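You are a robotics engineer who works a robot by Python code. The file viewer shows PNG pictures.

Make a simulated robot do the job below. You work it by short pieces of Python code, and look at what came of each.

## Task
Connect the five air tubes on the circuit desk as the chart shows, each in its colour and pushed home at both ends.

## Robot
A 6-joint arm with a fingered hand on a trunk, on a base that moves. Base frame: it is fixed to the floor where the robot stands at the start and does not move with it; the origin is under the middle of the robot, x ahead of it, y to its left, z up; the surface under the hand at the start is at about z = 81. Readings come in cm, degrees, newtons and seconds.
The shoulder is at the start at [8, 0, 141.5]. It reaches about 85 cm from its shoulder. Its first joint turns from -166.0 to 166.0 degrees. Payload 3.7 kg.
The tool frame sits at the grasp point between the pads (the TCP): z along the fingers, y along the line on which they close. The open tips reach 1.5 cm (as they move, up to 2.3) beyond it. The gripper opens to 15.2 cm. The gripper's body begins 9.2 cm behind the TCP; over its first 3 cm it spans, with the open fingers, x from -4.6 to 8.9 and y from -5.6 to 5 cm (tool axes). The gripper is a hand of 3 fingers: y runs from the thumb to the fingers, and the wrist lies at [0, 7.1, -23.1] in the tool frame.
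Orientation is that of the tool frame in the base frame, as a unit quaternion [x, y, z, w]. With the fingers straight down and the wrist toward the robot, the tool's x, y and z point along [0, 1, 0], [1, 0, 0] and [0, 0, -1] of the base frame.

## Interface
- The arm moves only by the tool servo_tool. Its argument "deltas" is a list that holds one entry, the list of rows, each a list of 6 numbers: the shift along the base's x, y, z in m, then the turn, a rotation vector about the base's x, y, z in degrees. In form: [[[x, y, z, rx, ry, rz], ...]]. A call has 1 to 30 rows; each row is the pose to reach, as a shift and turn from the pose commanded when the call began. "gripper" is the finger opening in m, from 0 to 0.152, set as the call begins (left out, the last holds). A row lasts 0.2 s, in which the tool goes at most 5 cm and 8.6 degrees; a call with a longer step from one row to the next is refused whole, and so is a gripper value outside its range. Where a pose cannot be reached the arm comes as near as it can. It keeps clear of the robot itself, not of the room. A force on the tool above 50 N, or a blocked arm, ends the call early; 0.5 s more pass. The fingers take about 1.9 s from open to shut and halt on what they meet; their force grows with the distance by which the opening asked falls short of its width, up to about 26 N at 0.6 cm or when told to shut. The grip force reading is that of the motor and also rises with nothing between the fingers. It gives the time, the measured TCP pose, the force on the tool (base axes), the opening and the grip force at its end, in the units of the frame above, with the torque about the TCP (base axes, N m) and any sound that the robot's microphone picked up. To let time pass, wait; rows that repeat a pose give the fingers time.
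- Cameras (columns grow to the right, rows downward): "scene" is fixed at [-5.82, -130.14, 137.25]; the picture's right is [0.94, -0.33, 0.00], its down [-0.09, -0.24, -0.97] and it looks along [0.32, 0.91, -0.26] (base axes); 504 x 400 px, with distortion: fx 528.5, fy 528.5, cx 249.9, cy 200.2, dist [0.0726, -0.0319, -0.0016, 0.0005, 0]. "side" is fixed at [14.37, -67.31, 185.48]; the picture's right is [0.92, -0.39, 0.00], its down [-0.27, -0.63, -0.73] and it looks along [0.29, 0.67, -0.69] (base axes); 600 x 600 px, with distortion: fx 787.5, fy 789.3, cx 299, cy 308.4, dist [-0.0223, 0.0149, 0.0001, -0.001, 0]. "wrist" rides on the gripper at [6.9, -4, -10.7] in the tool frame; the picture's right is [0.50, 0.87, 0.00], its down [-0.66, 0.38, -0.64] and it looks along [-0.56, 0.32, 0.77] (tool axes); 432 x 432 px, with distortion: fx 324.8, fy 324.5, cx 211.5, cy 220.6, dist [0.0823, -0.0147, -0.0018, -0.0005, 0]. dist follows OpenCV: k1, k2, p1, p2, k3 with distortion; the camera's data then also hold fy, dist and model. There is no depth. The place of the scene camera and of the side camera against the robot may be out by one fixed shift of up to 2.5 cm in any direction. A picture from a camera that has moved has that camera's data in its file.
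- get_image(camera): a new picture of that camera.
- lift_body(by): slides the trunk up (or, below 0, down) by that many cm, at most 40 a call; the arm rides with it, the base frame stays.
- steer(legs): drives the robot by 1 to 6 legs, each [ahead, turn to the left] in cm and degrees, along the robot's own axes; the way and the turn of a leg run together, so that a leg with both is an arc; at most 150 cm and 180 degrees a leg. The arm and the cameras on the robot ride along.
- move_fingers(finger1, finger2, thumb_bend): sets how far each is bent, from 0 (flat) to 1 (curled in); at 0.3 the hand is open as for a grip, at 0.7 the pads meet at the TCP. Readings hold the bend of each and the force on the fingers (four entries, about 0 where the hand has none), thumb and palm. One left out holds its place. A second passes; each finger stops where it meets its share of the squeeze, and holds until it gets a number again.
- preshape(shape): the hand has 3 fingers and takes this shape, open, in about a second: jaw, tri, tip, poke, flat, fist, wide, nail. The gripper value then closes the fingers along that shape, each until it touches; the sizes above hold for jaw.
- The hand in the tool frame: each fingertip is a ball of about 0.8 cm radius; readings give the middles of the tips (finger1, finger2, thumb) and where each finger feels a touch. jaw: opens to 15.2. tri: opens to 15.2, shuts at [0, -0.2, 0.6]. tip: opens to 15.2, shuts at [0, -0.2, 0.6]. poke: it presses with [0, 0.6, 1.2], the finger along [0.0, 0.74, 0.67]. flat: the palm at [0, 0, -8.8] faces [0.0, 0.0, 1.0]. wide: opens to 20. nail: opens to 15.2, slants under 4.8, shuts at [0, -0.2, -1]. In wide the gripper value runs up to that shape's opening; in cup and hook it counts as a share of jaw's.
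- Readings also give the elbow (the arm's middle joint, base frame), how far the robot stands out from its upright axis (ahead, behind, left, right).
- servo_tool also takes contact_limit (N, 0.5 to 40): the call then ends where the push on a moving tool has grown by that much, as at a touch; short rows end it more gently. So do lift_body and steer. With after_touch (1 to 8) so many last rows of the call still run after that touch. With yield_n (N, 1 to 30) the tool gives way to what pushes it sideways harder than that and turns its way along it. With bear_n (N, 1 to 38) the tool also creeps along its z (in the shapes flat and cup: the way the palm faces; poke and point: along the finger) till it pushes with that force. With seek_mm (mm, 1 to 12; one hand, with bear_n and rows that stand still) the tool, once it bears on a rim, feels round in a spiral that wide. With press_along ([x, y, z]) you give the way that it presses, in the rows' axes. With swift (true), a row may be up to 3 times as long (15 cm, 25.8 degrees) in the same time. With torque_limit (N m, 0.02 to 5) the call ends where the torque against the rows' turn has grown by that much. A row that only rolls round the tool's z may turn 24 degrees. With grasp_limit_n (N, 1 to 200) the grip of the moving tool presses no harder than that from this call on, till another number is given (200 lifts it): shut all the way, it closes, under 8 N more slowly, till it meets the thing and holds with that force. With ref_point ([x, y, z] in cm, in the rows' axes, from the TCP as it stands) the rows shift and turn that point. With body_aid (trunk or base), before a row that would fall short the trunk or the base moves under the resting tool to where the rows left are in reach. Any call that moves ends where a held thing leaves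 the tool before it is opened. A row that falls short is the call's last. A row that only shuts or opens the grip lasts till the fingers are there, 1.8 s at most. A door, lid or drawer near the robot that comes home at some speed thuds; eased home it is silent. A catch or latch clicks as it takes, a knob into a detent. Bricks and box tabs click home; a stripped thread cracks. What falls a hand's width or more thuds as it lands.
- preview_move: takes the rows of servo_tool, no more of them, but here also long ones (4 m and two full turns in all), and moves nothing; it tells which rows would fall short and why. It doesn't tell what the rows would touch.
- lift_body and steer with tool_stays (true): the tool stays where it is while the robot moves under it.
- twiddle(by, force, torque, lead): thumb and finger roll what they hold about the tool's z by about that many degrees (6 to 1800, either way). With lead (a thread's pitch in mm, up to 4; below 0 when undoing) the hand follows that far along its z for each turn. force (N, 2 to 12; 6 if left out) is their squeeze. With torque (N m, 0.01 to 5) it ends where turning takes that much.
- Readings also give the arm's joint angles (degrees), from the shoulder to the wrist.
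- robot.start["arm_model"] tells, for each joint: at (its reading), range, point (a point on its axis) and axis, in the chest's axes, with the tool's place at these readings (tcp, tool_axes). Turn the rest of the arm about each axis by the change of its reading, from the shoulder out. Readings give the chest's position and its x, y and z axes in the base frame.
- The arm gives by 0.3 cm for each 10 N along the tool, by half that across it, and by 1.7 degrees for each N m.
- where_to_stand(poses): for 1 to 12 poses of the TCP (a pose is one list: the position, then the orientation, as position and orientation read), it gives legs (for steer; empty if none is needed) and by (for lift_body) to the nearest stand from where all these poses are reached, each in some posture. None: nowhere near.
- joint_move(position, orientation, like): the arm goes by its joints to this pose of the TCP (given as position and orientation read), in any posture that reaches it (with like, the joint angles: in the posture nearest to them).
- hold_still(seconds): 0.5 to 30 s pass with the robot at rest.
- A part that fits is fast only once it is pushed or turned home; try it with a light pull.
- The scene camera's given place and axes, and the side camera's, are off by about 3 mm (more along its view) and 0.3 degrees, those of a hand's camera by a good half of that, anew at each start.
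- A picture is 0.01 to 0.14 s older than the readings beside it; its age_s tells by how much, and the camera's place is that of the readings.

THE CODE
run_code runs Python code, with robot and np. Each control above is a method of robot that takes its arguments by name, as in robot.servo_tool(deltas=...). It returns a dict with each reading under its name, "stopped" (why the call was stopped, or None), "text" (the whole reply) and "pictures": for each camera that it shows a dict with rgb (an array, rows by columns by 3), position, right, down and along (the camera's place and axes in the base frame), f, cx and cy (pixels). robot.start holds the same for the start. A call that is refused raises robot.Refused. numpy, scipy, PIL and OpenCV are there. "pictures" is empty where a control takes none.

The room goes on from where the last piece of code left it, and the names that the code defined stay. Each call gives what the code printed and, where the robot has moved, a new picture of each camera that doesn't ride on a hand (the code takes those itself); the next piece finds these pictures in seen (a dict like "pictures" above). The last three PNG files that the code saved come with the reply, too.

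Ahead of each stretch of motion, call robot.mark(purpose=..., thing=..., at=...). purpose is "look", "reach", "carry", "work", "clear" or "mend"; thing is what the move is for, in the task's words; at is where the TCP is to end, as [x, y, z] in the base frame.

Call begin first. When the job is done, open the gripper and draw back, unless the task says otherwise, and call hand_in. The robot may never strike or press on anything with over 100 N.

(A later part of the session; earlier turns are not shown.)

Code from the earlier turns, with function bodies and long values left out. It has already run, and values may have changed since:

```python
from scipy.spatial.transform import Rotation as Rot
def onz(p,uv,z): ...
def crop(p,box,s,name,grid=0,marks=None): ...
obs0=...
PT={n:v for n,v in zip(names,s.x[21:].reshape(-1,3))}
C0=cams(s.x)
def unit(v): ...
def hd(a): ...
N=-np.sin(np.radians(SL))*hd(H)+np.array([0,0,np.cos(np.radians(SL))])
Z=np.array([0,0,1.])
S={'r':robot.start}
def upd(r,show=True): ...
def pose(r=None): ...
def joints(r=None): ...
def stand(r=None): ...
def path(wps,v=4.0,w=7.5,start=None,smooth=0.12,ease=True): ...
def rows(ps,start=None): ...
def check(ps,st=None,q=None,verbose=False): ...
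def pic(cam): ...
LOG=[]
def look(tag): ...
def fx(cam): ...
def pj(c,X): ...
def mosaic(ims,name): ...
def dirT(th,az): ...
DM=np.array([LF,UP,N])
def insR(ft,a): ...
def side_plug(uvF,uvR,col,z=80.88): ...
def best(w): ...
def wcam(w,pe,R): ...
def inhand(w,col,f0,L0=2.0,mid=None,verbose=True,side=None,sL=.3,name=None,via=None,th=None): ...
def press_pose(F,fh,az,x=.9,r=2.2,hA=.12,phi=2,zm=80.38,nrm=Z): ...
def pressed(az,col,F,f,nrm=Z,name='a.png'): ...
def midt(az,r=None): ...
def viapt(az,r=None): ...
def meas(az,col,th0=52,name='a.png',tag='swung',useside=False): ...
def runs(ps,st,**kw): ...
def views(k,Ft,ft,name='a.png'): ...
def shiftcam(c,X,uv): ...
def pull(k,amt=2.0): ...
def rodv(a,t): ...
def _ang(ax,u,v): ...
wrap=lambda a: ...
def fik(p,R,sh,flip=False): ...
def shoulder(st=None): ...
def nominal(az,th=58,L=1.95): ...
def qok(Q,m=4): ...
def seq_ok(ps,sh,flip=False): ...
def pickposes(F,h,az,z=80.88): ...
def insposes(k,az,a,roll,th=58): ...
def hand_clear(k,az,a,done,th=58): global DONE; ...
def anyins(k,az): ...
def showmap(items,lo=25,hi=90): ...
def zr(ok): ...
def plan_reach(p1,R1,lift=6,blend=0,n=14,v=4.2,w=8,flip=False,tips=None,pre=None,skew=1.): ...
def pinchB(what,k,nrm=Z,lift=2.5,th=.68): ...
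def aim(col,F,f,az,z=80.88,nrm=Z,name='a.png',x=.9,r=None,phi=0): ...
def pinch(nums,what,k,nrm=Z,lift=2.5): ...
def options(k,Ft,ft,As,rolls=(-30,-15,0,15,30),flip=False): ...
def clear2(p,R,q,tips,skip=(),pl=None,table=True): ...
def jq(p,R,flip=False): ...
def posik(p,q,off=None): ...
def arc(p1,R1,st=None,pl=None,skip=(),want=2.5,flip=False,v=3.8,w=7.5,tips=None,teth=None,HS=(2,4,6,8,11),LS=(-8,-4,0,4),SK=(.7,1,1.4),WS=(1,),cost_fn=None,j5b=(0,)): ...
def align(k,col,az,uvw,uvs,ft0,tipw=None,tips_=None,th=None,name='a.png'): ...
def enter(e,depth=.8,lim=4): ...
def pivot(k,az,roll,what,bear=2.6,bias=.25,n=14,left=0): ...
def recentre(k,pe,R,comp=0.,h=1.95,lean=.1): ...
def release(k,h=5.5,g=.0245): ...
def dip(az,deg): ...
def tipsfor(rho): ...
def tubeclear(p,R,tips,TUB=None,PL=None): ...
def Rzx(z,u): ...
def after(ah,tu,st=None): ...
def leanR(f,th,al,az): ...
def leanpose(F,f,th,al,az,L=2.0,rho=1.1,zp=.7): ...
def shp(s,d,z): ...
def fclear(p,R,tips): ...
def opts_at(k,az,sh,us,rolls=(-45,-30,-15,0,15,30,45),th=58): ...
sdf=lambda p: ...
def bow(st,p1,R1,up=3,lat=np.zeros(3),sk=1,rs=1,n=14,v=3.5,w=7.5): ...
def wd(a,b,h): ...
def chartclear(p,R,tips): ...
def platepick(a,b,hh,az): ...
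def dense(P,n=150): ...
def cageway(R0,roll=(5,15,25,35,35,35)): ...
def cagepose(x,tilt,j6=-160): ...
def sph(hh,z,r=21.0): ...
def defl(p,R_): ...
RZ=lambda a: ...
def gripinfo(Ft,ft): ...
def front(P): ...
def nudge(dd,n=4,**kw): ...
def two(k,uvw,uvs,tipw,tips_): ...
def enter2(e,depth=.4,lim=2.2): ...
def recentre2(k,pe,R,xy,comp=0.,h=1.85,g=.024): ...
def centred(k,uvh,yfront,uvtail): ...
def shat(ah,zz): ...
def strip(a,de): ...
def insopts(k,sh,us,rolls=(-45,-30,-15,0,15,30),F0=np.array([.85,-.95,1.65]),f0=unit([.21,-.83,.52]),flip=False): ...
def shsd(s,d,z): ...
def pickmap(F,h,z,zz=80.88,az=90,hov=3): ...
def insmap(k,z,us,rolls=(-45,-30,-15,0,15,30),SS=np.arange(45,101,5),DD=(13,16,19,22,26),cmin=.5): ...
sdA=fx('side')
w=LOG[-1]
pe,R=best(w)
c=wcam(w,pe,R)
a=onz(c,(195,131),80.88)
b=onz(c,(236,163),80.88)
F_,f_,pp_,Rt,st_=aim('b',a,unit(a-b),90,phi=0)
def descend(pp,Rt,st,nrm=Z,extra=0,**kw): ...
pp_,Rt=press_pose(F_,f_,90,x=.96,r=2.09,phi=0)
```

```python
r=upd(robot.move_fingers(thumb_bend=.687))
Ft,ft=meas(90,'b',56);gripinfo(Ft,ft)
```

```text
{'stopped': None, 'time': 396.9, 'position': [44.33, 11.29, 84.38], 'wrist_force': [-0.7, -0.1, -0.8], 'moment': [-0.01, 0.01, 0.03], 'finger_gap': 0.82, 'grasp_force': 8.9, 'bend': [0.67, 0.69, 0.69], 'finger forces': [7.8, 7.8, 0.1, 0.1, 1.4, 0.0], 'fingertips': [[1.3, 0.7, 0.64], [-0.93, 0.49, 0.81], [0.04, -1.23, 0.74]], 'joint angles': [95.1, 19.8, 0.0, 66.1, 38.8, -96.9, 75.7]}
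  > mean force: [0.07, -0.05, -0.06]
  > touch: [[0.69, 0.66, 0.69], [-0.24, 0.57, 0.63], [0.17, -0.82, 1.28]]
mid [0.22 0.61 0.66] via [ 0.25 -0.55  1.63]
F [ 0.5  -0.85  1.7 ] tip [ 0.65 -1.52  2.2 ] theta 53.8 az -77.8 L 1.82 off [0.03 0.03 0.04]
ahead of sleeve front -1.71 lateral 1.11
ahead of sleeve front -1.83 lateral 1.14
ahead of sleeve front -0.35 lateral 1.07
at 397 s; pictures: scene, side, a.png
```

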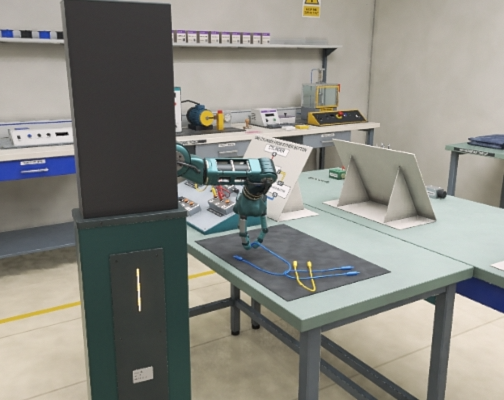

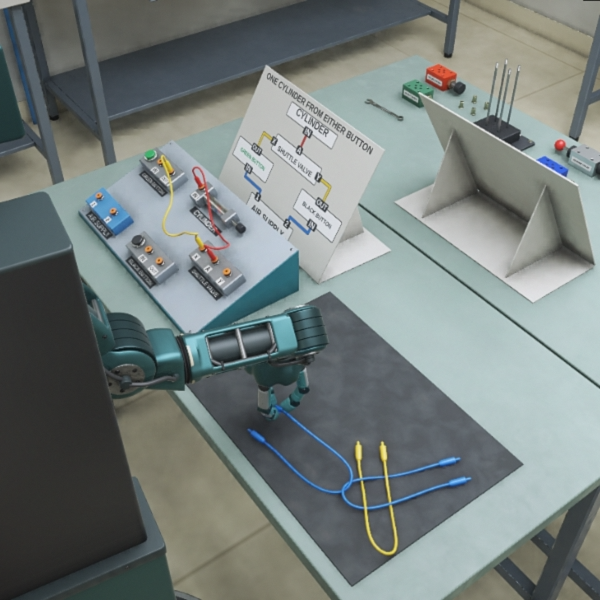

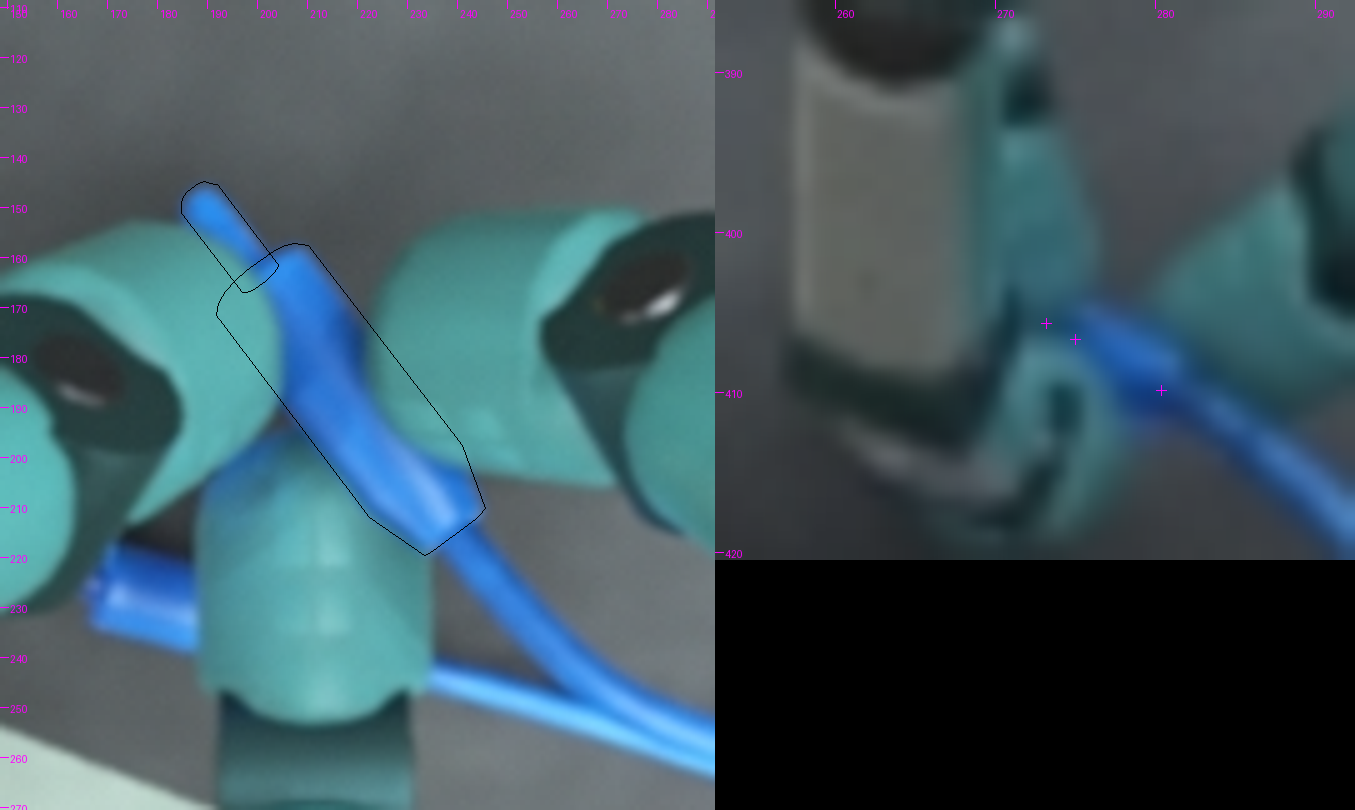

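```python
def sdp(s,d,z): return shsd(s,d,z)
print(PT['S1'],PT['Gin'])
for D in(34,37,40):
    b,sh=after(D,0);print('D',D,np.round(sdf(sh),1),sh[2])
    print('  S1',insopts('S1',sh,range(135,211,15),F0=Ft,f0=ft))
    print('  Gin',insopts('Gin',sh,range(120,196,15)))
    for a in(3,7,10):
        p,R=press_pose(strip(a,4.5),hd(-80),90,r=2.05,zm=80.08,phi=0);print('  twin',a,fik(p+2.4*Z,R,sh)[0].round())
    for u in(150,165,180):
        Ri=insR(ft,u);pe_=sdp(113,-4,PT['S1'][2]+3)-Ri@(Ft+.96*ft);print('  ride end',u,fik(pe_,Ri,sh)[0].round())
```

```text
[30.07 79.4  86.81] [44.58 79.31 92.05]
D 34 [77.8 22.2] 143.63
  S1 ['u165 j3=46 j6=89 r(-45, 15) c1.0', 'u180 j3=60 j6=71 r(-45, 0) c1.0', 'u195 j3=70 j6=53 r(-45, -15) c1.0', 'u210 j3=78 j6=32 r(-45, -30) c0.9']
  Gin ['u165 j3=43 j6=74 r(-45, 0) c1.1', 'u180 j3=59 j6=53 r(-45, -15) c0.5', 'u195 j3=69 j6=32 r(-45, -30) c-0.3']
  twin 3 [-21.  -4.  97. -40. -99. -84.]
  twin 7 [ -29.   -3.   96.  -39. -104.  -77.]
  twin 10 [ -35.   -1.   94.  -38. -108.  -73.]
  ride end 150 [-94.  29.  47. -30. -88. 109.]
  ride end 165 [-96.  21.  61. -33. -90.  94.]
  ride end 180 [-96.  13.  72. -35. -90.  78.]
D 37 [80.8 21.8] 143.63
  S1 ['u150 j3=44 j6=101 r(-45, 15) c1.0', 'u165 j3=58 j6=85 r(-45, 0) c1.0', 'u180 j3=68 j6=69 r(-45, -15) c1.0', 'u195 j3=77 j6=50 r(-45, -30) c1.0', 'u210 j3=84 j6=30 r(-45, -45) c0.9']
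  Gin ['u150 j3=36 j6=88 r(-45, 30) c1.4', 'u165 j3=55 j6=69 r(-45, 30) c1.1', 'u180 j3=67 j6=49 r(-45, 30) c0.5', 'u195 j3=76 j6=28 r(-45, 30) c-0.3']
  twin 3 [-15.  -5.  98. -40. -95. -88.]
  twin 7 [ -23.   -5.   98.  -40. -101.  -82.]
  twin 10 [ -29.   -3.   97.  -39. -105.  -77.]
  ride end 150 [-94.  22.  60. -30. -93. 107.]
  ride end 165 [-96.  14.  70. -33. -93.  92.]
  ride end 180 [-96.   7.  80. -35. -91.  77.]
D 40 [83.8 21.3] 143.63
  S1 ['u135 j3=44 j6=112 r(-45, 15) c1.0', 'u150 j3=56 j6=98 r(-45, 0) c1.0', 'u165 j3=67 j6=83 r(-45, -15) c1.0', 'u180 j3=75 j6=67 r(-45, -30) c1.0', 'u195 j3=83 j6=48 r(-45, -45) c1.0']
  Gin ['u135 j3=27 j6=101 r(-45, 15) c1.3', 'u150 j3=51 j6=82 r(-45, 0) c1.4', 'u165 j3=64 j6=65 r(-45, -15) c1.1', 'u180 j3=74 j6=46 r(-45, -30) c0.5', 'u195 j3=81 j6=24 r(-45, 30) c-0.3']
  twin 3 [ -8.  -6.  99. -40. -91. -93.]
  twin 7 [-17.  -6.  99. -40. -97. -87.]
  twin 10 [ -23.   -5.   99.  -40. -101.  -82.]
  ride end 150 [-94.  16.  70. -30. -96. 105.]
  ride end 165 [-96.   9.  78. -33. -95.  91.]
  ride end 180 [-97.   2.  86. -35. -93.  76.]
at 397 s; pictures: none, as the robot has not moved
```

```python
DR=38;Ri=insR(ft,165)
pend=sdp(113.5,-5.5,PT['S1'][2]+2.6)-Ri@(Ft+.96*ft);ppre=pend-DR*hd(stand()[2]);print(np.round(sdf(ppre),1),ppre,jq(ppre,Ri))
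ps,st_=arc(ppre,Ri,pl=(Ft,ft),HS=(1,2,3),LS=(0,2,4,7),SK=(.7,1),WS=(1,1.3))
print([np.round(sdf(p),0).tolist()+[round(p[2])] for p,R in ps])
```

```text
[75.9  2.2] [23.31 41.61 91.67] [  0.27  13.99  69.83 -32.93 -91.13  90.87]
qa [ 95.  19.  67.  39. -97.  76.] qb [  0.  14.  70. -33. -91.  91.] bow 1 0 0.7 1 0 len 38 cost 38
[(2.4, 'table'), (3.1, 'table'), (3.7, 'table'), (4.3, 'table'), (4.8, 'table'), (5.3, 'table'), (5.8, 'table'), (6.2, 'table'), (6.7, 'table'), (7.1, 'table'), (7.5, 'table'), (8.0, 'table'), (8.4, 'table'), (8.9, 'table')]
rows 17 worst 0.0 maxstep 8.0 min [  0.   1.  66. -33. -97.  76.] max [ 95.  20. 101.  39. -91.  91.] end [  0.  14.  70. -33. -91.  91.]
[[-28, -10, -2], [-25, -11, -1], [-21, -12, 1], [-16, -14, 3], [-12, -15, 4], [-7, -16, 6], [-2, -18, 7], [3, -19, 9], [5, -20, 9]]
[[42.0, -11.0, 85], [44.0, -11.0, 85], [45.0, -10.0, 86], [48.0, -9.0, 86], [50.0, -8.0, 87], [52.0, -7.0, 88], [54.0, -6.0, 88], [57.0, -5.0, 89], [59.0, -5.0, 89], [61.0, -4.0, 89], [64.0, -3.0, 90], [66.0, -2.0, 90], [69.0, -1.0, 91], [71.0, 0.0, 91], [73.0, 1.0, 91], [75.0, 2.0, 92], [76.0, 2.0, 92]]
at 397 s; pictures: none, as the robot has not moved
```

```python
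robot.mark(purpose='carry',thing='first blue tube to AIR SUPPLY 1',at=(PT['S1']+2.5*N).tolist())
r=runs(ps,st_)
w=look('edge');crop(w,(110,80,330,290),3,'a.png',10)
crop(fx('side'),(60,250,400,560),3,'b.png',20)
```

```text
{'stopped': None, 'time': 401.0, 'position': [23.15, 41.48, 91.97], 'wrist_force': [-0.4, -0.5, 0.3], 'moment': [0.01, 0.03, 0.01], 'finger_gap': 0.8, 'grasp_force': 7.8, 'bend': [0.66, 0.69, 0.69], 'finger forces': [7.5, 7.7, 0.0, 0.0, 0.9, 0.0], 'fingertips': [[1.3, 0.7, 0.64], [-0.83, 0.41, 0.58], [0.04, -1.23, 0.74]], 'joint angles': [0.1, 13.4, 0.0, 70.9, -32.8, -91.2, 91.1]}
  > touch: [[0.72, 0.6, 0.62], [-0.34, 0.53, 0.62], [0.21, -0.71, 1.21]]
  > joints allow a turn about the tool's z of: [70.0, -60.0]
at 402 s; pictures: scene, side, a.png, b.png
```

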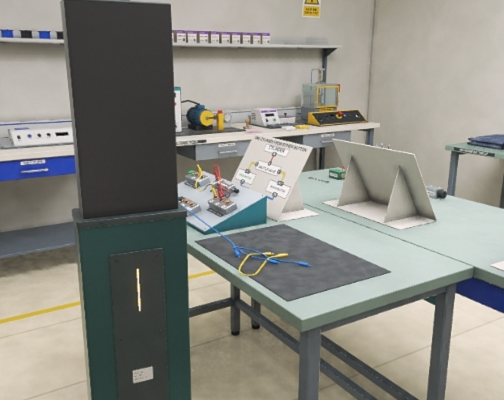

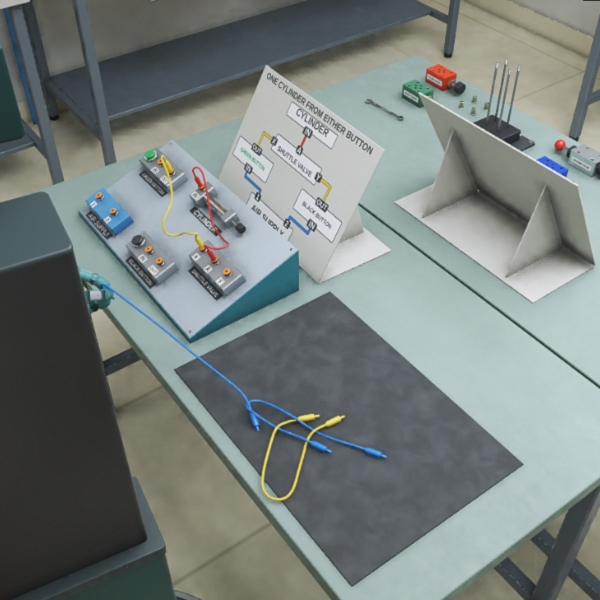

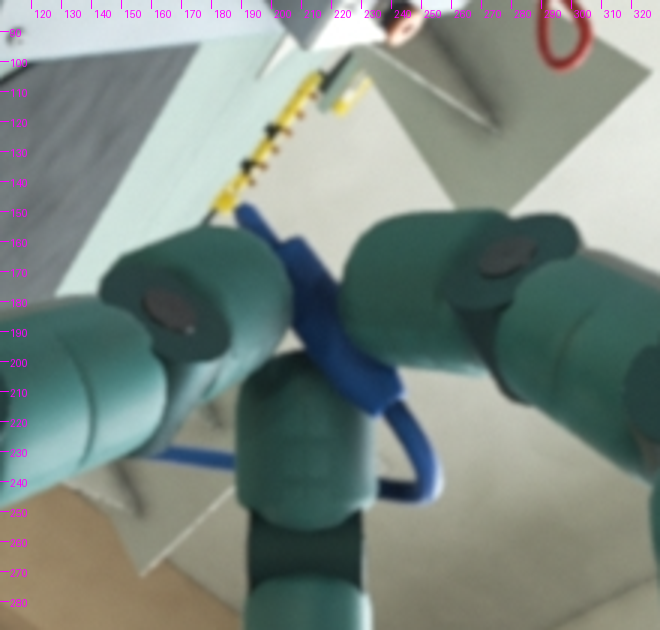

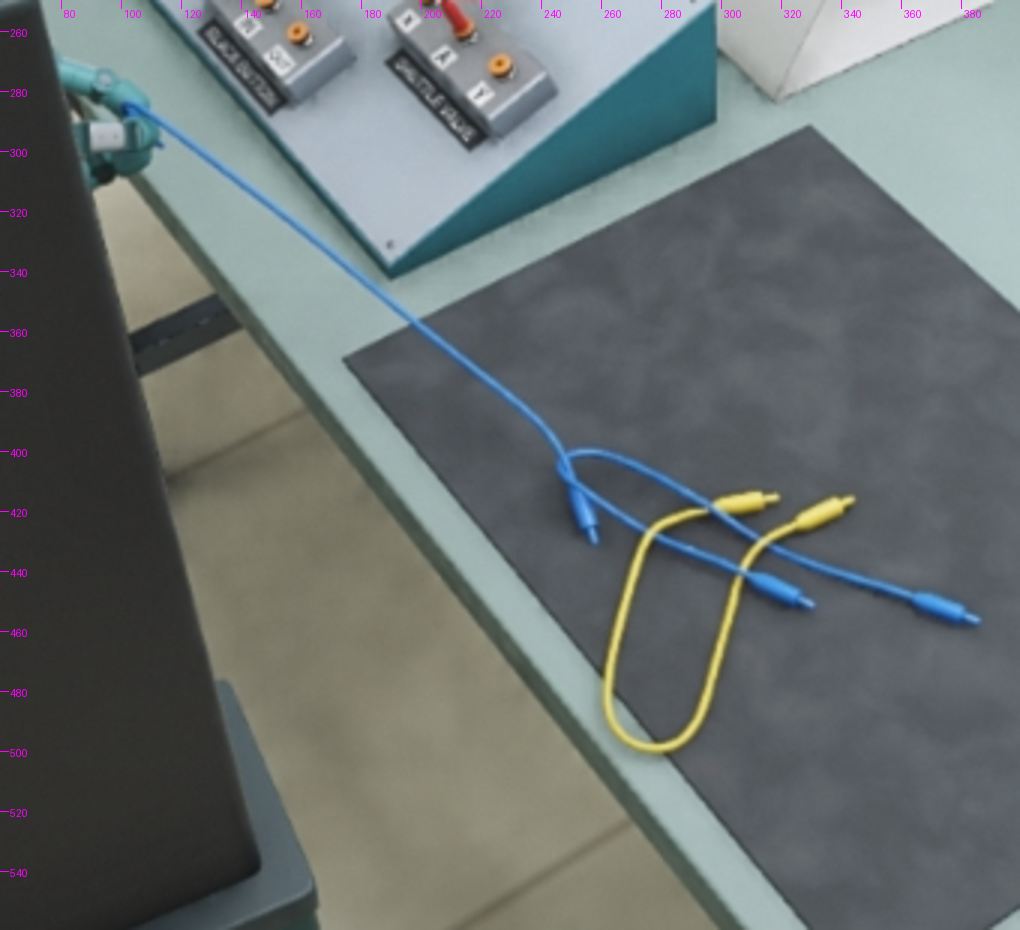

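```python
sd_=fx('side');sc_=fx('scene')
def avg(cam,n=6):
    q=dict(C0[cam]);q['rgb']=np.mean([pic(cam)['rgb'].astype(float) for _ in range(n)],0).round().astype(np.uint8);return q
sd_=avg('side');sc_=avg('scene')
crop(sd_,(225,380,305,445),14,'a.png',10);crop(sc_,(210,228,320,285),11,'b.png',10)
crop(sdA,(320,450,400,525),12,'c.png',10)
```

```text
at 402 s; pictures: a.png, b.png, c.png
```

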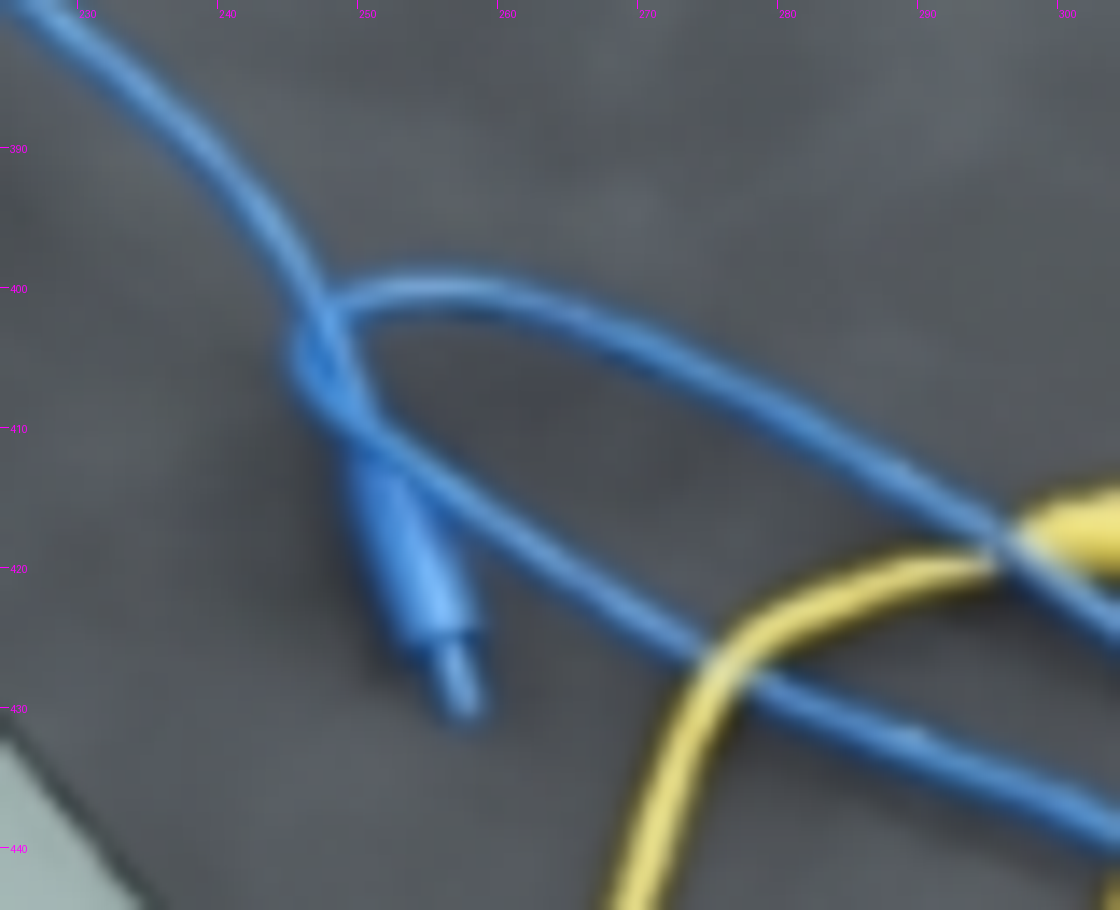

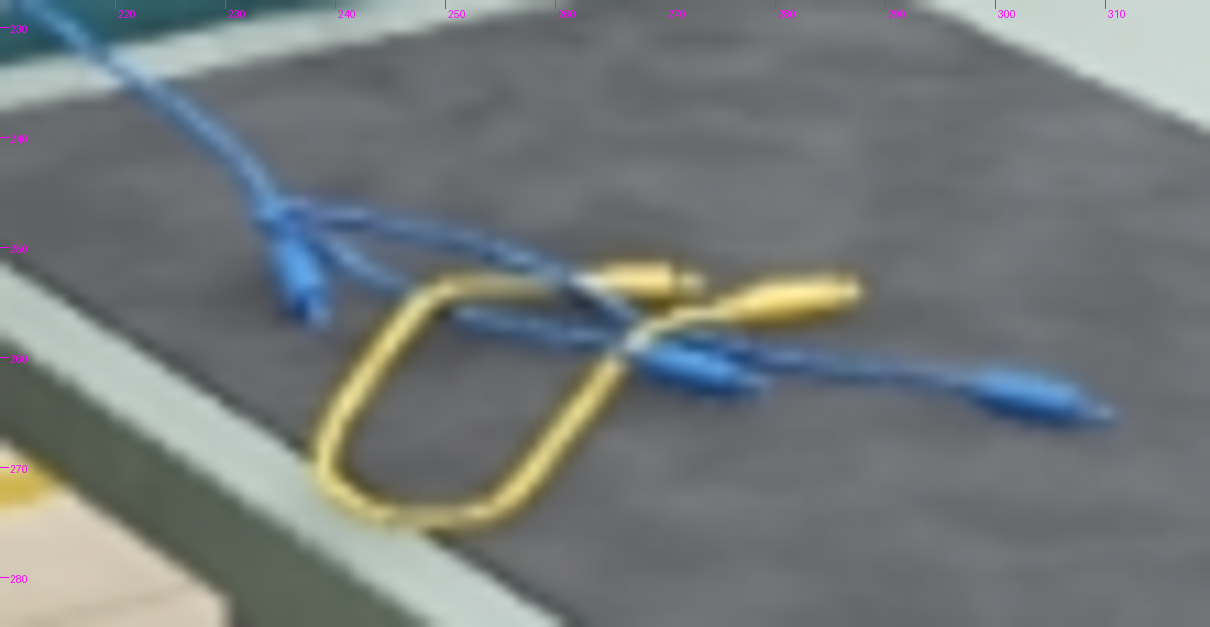

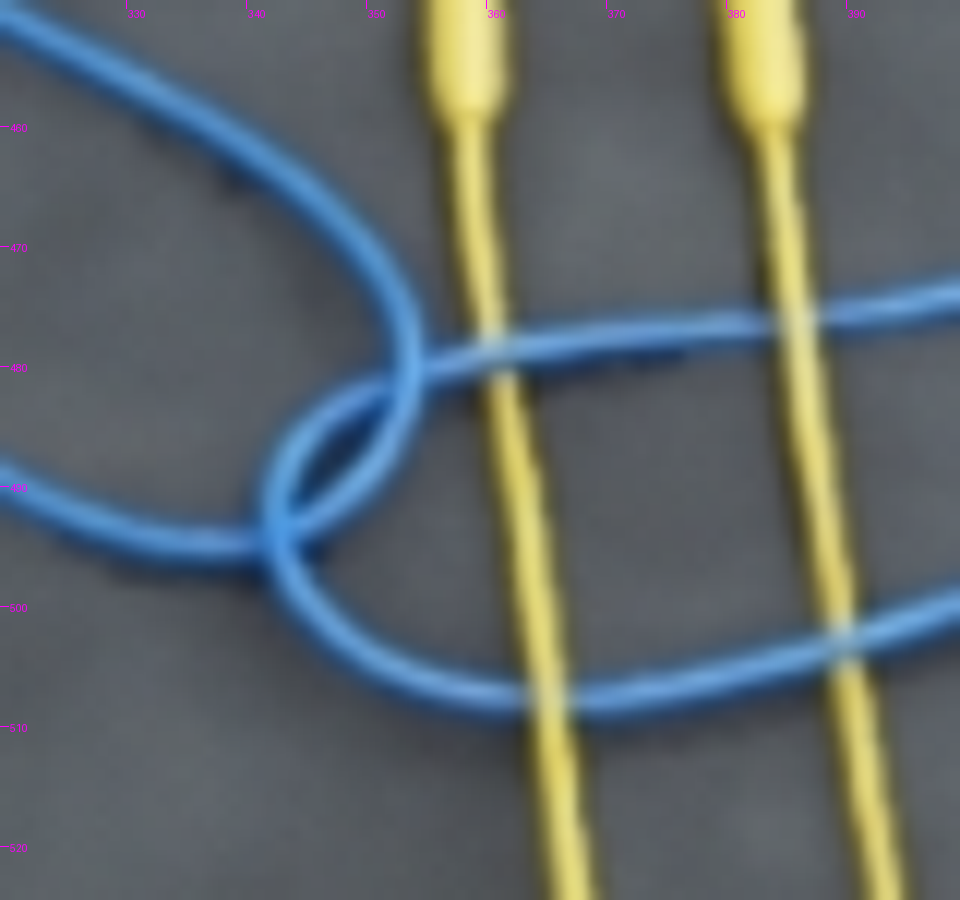

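```python
r=upd(robot.steer(legs=[[10,0]]))
sd_=avg('side',3);crop(sd_,(150,310,400,520),4.5,'a.png',20)
```

```text
{'stopped': None, 'time': 403.5, 'position': [22.35, 51.47, 91.94], 'wrist_force': [0.4, -1.0, -0.9], 'moment': [0.03, -0.01, 0.03], 'finger_gap': 0.8, 'grasp_force': 8.0, 'bend': [0.66, 0.69, 0.69], 'finger forces': [7.8, 7.6, 0.0, 0.1, 0.9, 0.1], 'fingertips': [[1.3, 0.7, 0.64], [-0.83, 0.41, 0.58], [0.04, -1.23, 0.74]], 'joint angles': [0.0, 13.6, 0.0, 70.5, -33.0, -91.4, 91.1]}
  > touch: [[0.78, 0.65, 0.62], [-0.29, 0.55, 0.54], [0.23, -0.7, 1.23]]
at 404 s; pictures: scene, side, a.png
```

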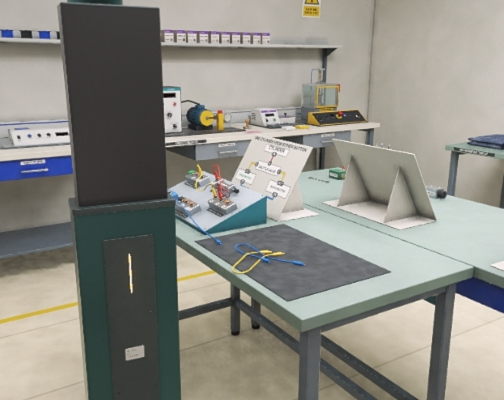

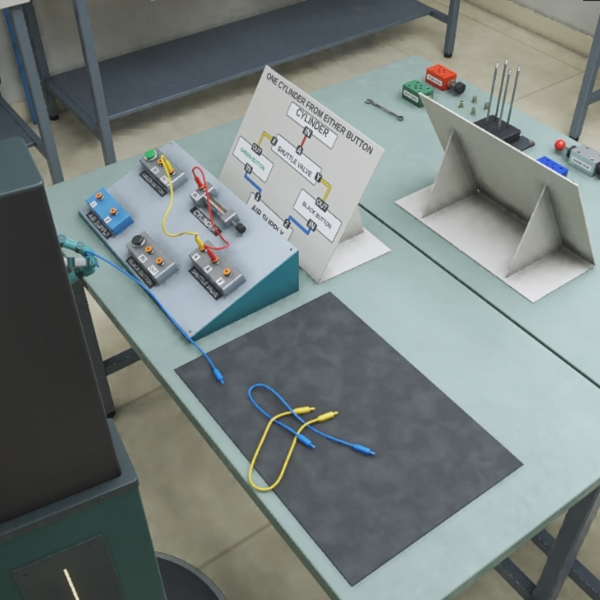

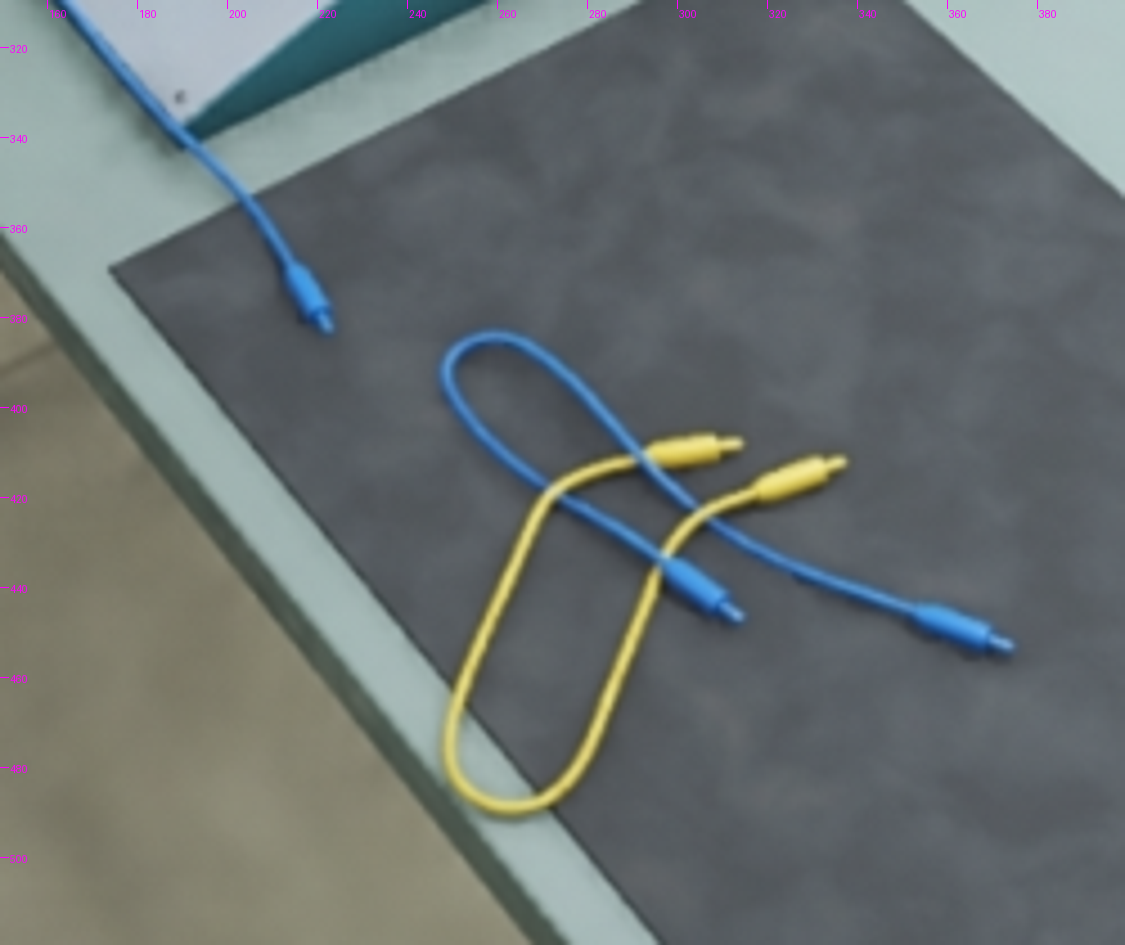

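```python
print('twin',np.round(sdf(onz(sd_,(220.5,379),80.88)),1),np.round(sdf(onz(sd_,(214,367.5),81.2)),1),'hand',np.round(sdf(pose()[0]),1),stand())
r=upd(robot.steer(legs=[[28,0]]));print(np.round(sdf(pose()[0]),1),np.round(sdf(shoulder()),1),stand())
sd_=avg('side',3);crop(sd_,(30,150,250,360),5,'a.png',20);w=look('strip end');crop(w,(0,0,432,432),2,'b.png',20)
```

```text
twin [54.7 -8.6] [57.5 -9. ] hand [85.7  0.9] (5.55, 7.19, np.float64(94.07704451730365), 143.67)
{'stopped': None, 'time': 406.0, 'position': [20.29, 79.21, 91.7], 'wrist_force': [-0.6, 0.8, -0.5], 'moment': [0.0, 0.0, -0.04], 'finger_gap': 0.8, 'grasp_force': 7.7, 'bend': [0.66, 0.69, 0.69], 'finger forces': [7.9, 7.6, 0.0, 0.0, 0.9, 0.0], 'fingertips': [[1.3, 0.7, 0.64], [-0.83, 0.41, 0.58], [0.04, -1.23, 0.74]], 'joint angles': [0.0, 13.6, 0.0, 70.6, -33.0, -91.4, 91.1]}
  > touch: [[0.69, 0.6, 0.57], [-0.3, 0.62, 0.68], [0.21, -0.71, 1.22]]
[113.2  -3.4] [81.8 21.6] (3.63, 35.01, np.float64(94.24930340022361), 143.7)
at 406 s; pictures: scene, side, a.png, b.png
```

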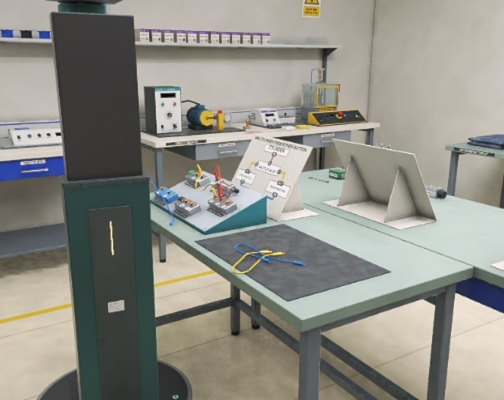

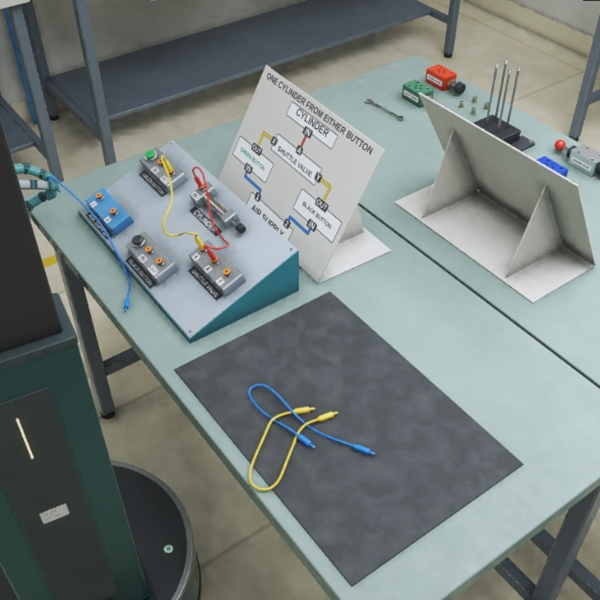

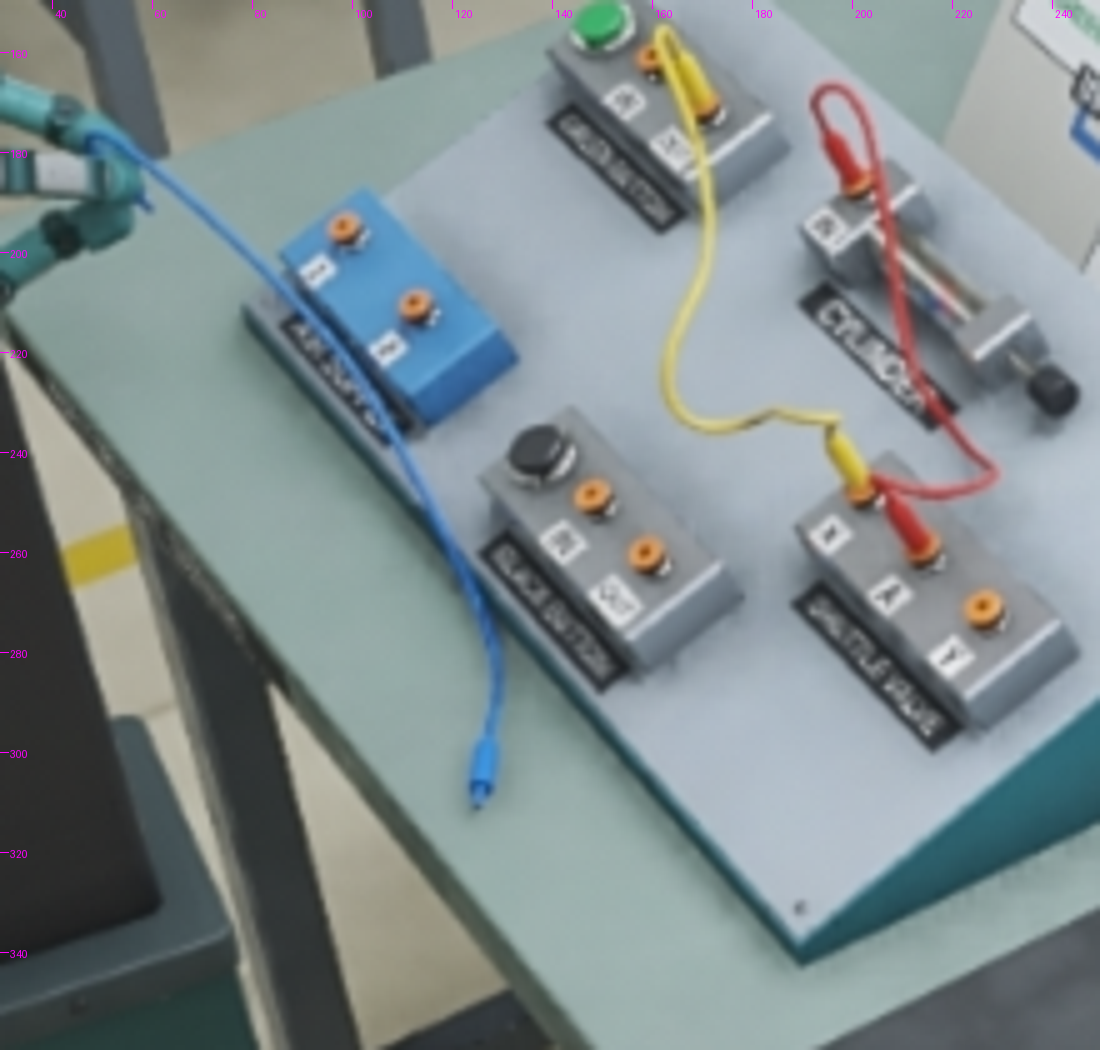

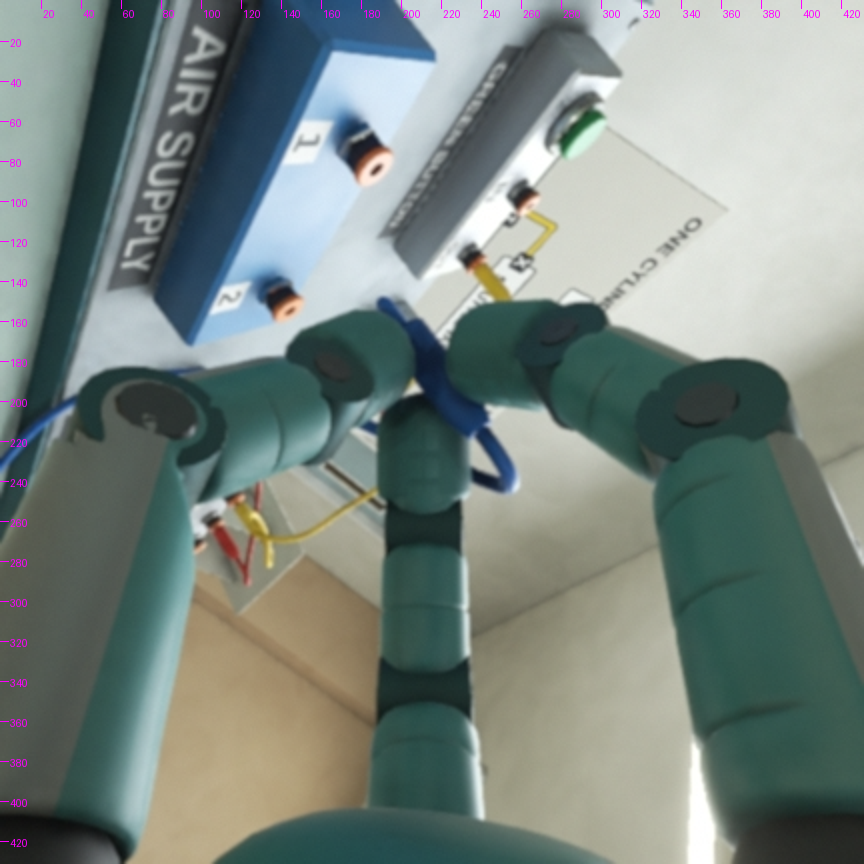

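```python
k='S1';pe,R=best(w);c=wcam(w,pe,R);print('S1,S2 predicted',pj(c,np.array([PT['S1'],PT['S2']])))
Ft,ft=inhand(w,'b',ft,1.82,midt(90),via=viapt(90))
Ri=insR(ft,165);ph=PT[k]+1.2*N-Ri@(Ft+.96*ft);print(jq(ph,Ri),(ph-pe)@DM.T)
ps=path([((pe+ph)/2+.6*N,Ri),(ph,Ri)],v=2.2,start=(pe,R));check(ps)
print([round(float(clear2(p,Rr,joints(),S['r']['fingertips'],[k],(Ft,ft))[0]),1) for p,Rr in ps],[round(float((p+Rr@(Ft+.96*ft)-PT[k])@N),1) for p,Rr in ps])
Ftw,ftw=side_plug((125.6,307),(127.3,297),'b',80.58);print(np.round(sdf(Ftw),1))
```

```text
S1,S2 predicted [[187.7   86.37]
 [144.83 156.36]]
F [ 0.3  -0.69  1.97] tip [ 0.36 -1.28  2.59] theta 43.6 az -83.6 L 1.88 off [0.04 0.02 0.01]
[ 16.23  11.45  77.83 -22.59 -84.55  77.38] [-2.06  6.42 -3.82]
rows 6 worst 0.01 maxstep 5.0 min [  0.  10.  71. -33. -91.  77.] max [ 16.  14.  82. -23. -85.  91.] end [ 16.  11.  78. -23. -85.  77.]
[6.2, 5.2, 4.2, 3.1, 2.2, 1.8] [4.9, 4.3, 3.5, 2.4, 1.6, 1.2]
F [27.58 48.87 80.58] f [-35.36 -93.54  -0.01] head -110.7 rms 0.29 {}
[82.  -3.6]
at 406 s; pictures: none, as the robot has not moved
```

```python
Ft0,ft0=np.array([.5,-.85,1.7]),dirT(53.8,-77.8)
g=dict(w);g['rgb']=(255*(w['rgb']/255.)**.6).astype(np.uint8)
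M=pe+np.array([Ft0+.96*ft0,Ft+.96*ft])@R.T
s2=shiftcam(sd_,PT[k],obs0['side'][k]);print(pj(s2,M),pj(c,M),pj(sd_,PT[k]))
mosaic([crop(g,(170,135,260,225),8,None,5,marks=pj(c,M)),crop(sd_,(42,172,72,202),24,None,5,marks=pj(s2,M))],'a.png');crop(w,(170,65,205,100),16,'b.png',5,marks=pj(c,PT[k]))
```

```text
[[ 58.02 192.65]
 [ 60.29 192.15]] [[187.49 147.07]
 [190.1  150.59]] [[ 98.12 195.02]]
at 406 s; pictures: a.png, b.png
```

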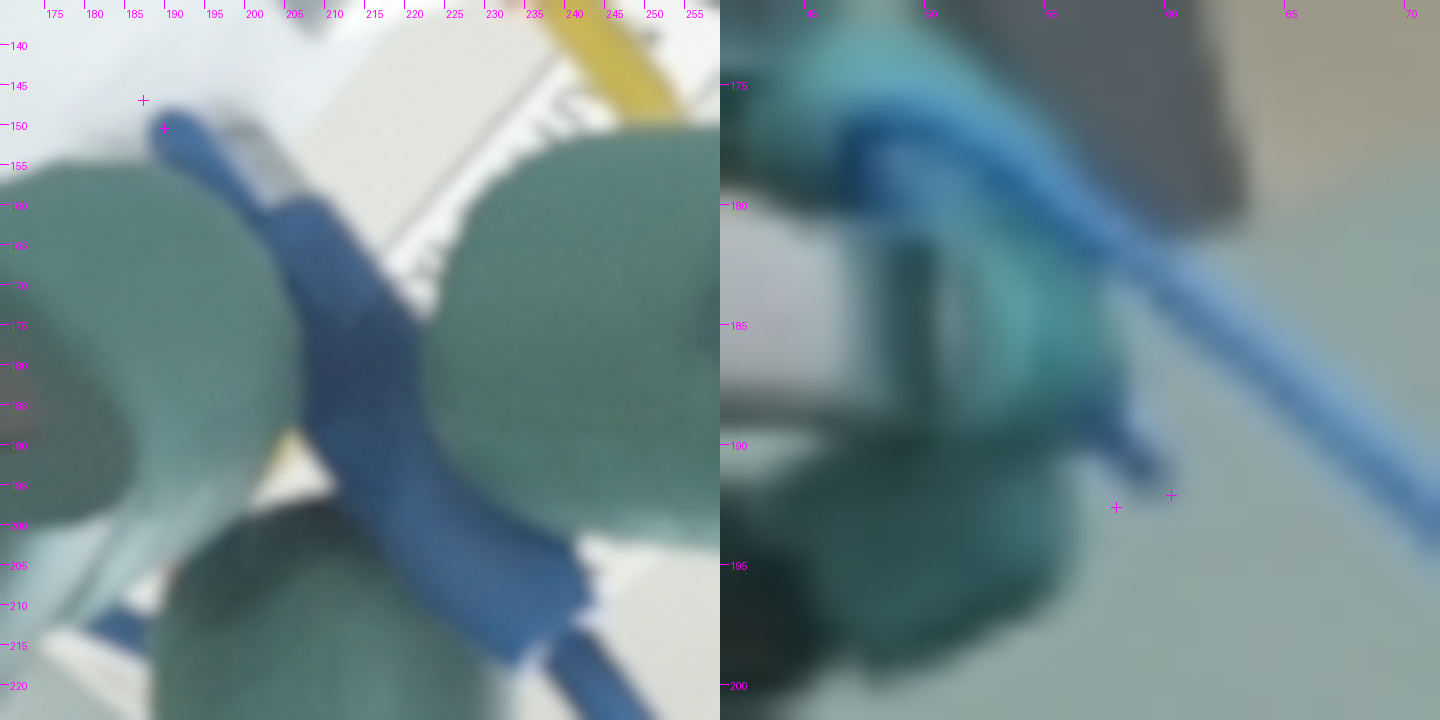

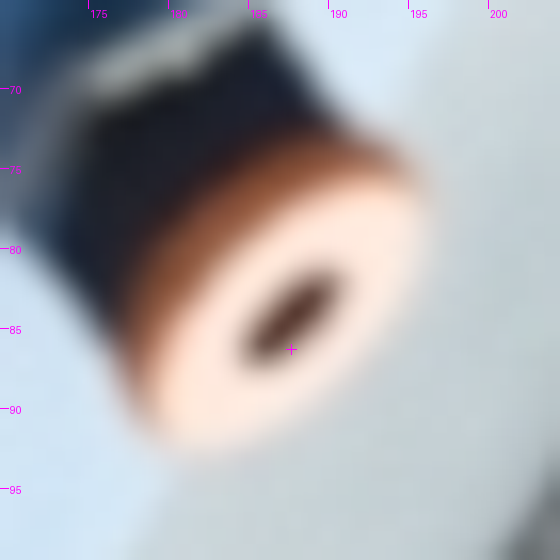

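```python
Ft,ft=inhand(w,'b',dirT(48,-81),1.85,midt(90),via=viapt(90),th=48.5)
Ri=insR(ft,165);ph=PT[k]+1.1*N-Ri@(Ft+.96*ft)
ps=path([((pe+ph)/2+.6*N,Ri),(ph,Ri)],v=2.2,start=(pe,R));check(ps)
r=runs(ps,(pe,R))
w,c,sd_,sc_=views(k,Ft,ft)
```

```text
F [ 0.35 -0.72  1.88] tip [ 0.45 -1.34  2.45] theta 47.8 az -80.4 L 1.84 off [ 0.07 -0.01 -0.02]
rows 6 worst 0.01 maxstep 4.0 min [  0.  11.  71. -33. -91.  79.] max [ 14.  14.  77. -28. -84.  91.] end [ 14.  13.  73. -28. -84.  79.]
{'stopped': None, 'time': 407.7, 'position': [27.9, 79.0, 90.31], 'wrist_force': [-1.2, 0.1, -0.7], 'moment': [-0.05, 0.03, -0.01], 'finger_gap': 0.8, 'grasp_force': 8.3, 'bend': [0.66, 0.7, 0.69], 'finger forces': [8.0, 7.6, 0.0, 0.1, 0.8, 0.1], 'fingertips': [[1.3, 0.7, 0.64], [-0.83, 0.41, 0.58], [0.04, -1.23, 0.74]], 'joint angles': [14.3, 13.0, 0.0, 72.6, -27.4, -83.6, 79.1]}
  > touch: [[0.78, 0.59, 0.6], [-0.21, 0.62, 0.64], [0.15, -0.72, 1.21]]
  > joints allow a turn about the tool's z of: [80.0, -70.0]
tip-port (a,b,h) [0.12 0.09 1.13] dir [ 0. -0. -1.]
[[189.4, 149.8], [201.5, 166.0], [173.0, 133.1]]
[[95.7, 191.1], [93.6, 188.1], [98.1, 195.0]]
[[160.4, 184.5], [159.6, 182.5], [161.3, 187.1]]
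at 408 s; pictures: scene, side, a.png
```

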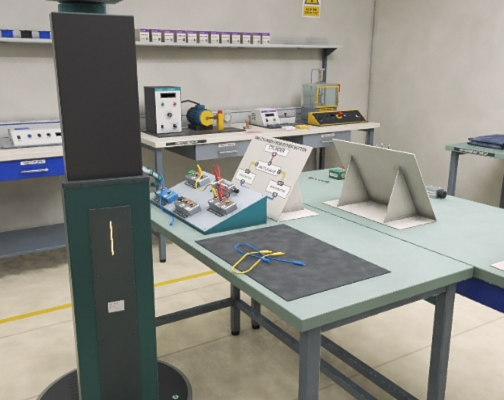

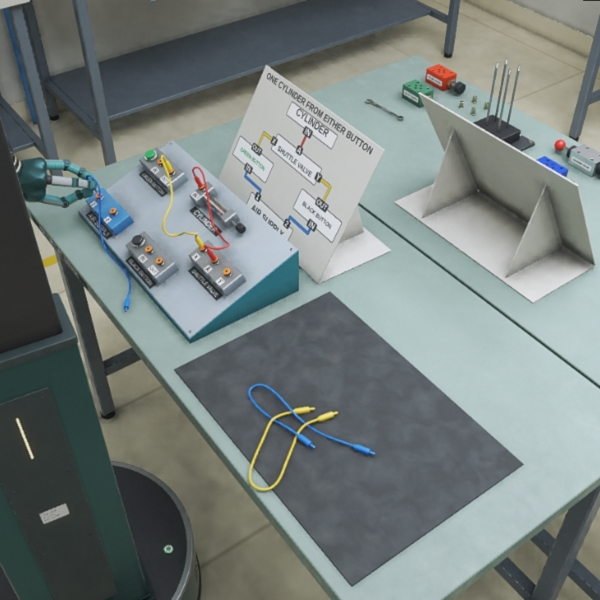

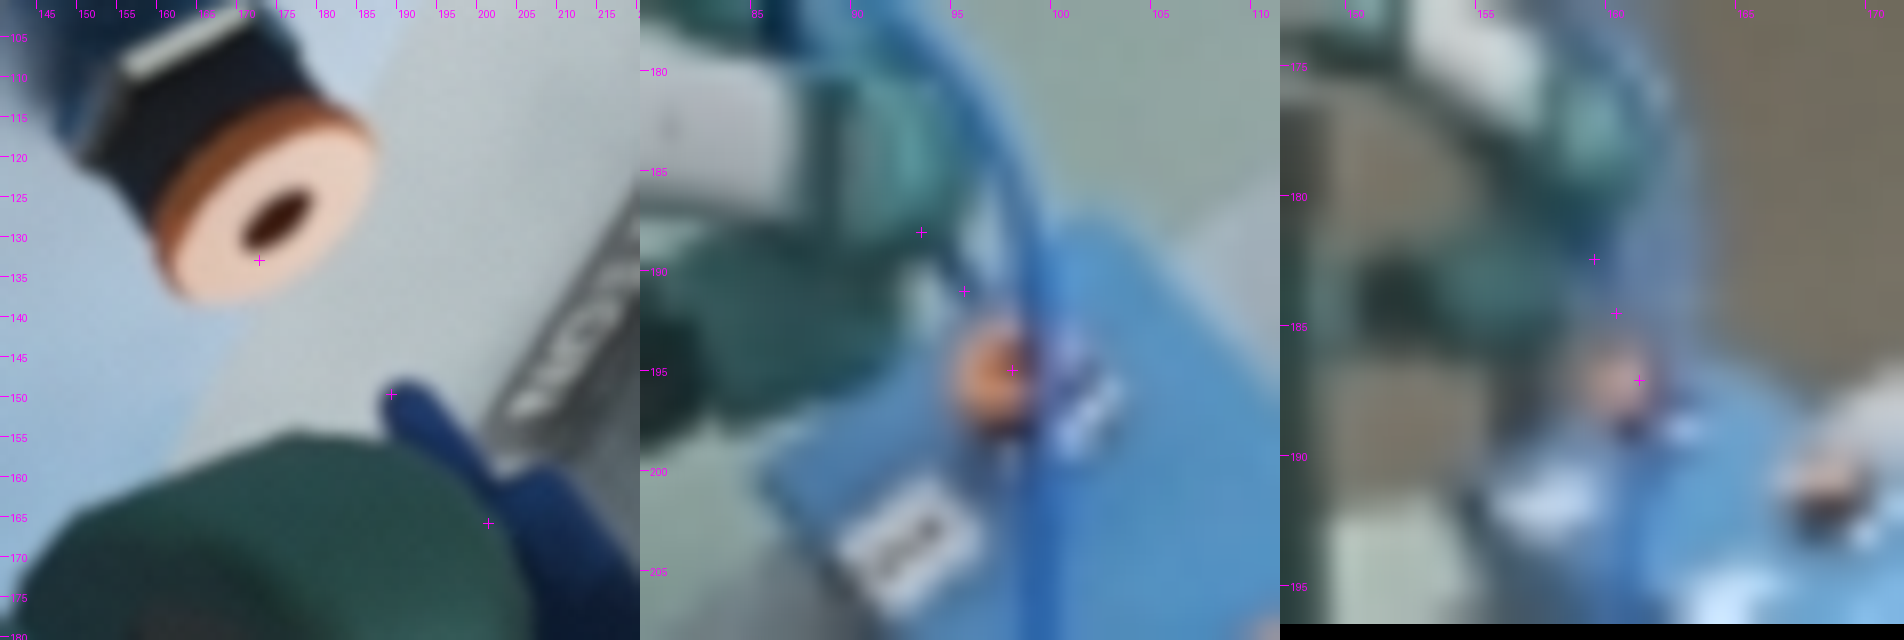

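```python
tipT=Ft+.96*ft
sd_=avg('side',4)
e,e0=two(k,(175.2,127.9),(98.1,195.2),(190.3,150.6),(95.9,191.2))
crop(sd_,(88,183,106,201),50,'b.png',2)
```

```text
tip-port [-0.08 -0.01  1.24] (readings only [0.12 0.09 1.13] )
two-view [-0.13  0.07  1.26] [ 0.22  0.01 -0.07  0.52]
at 408 s; pictures: b.png
```

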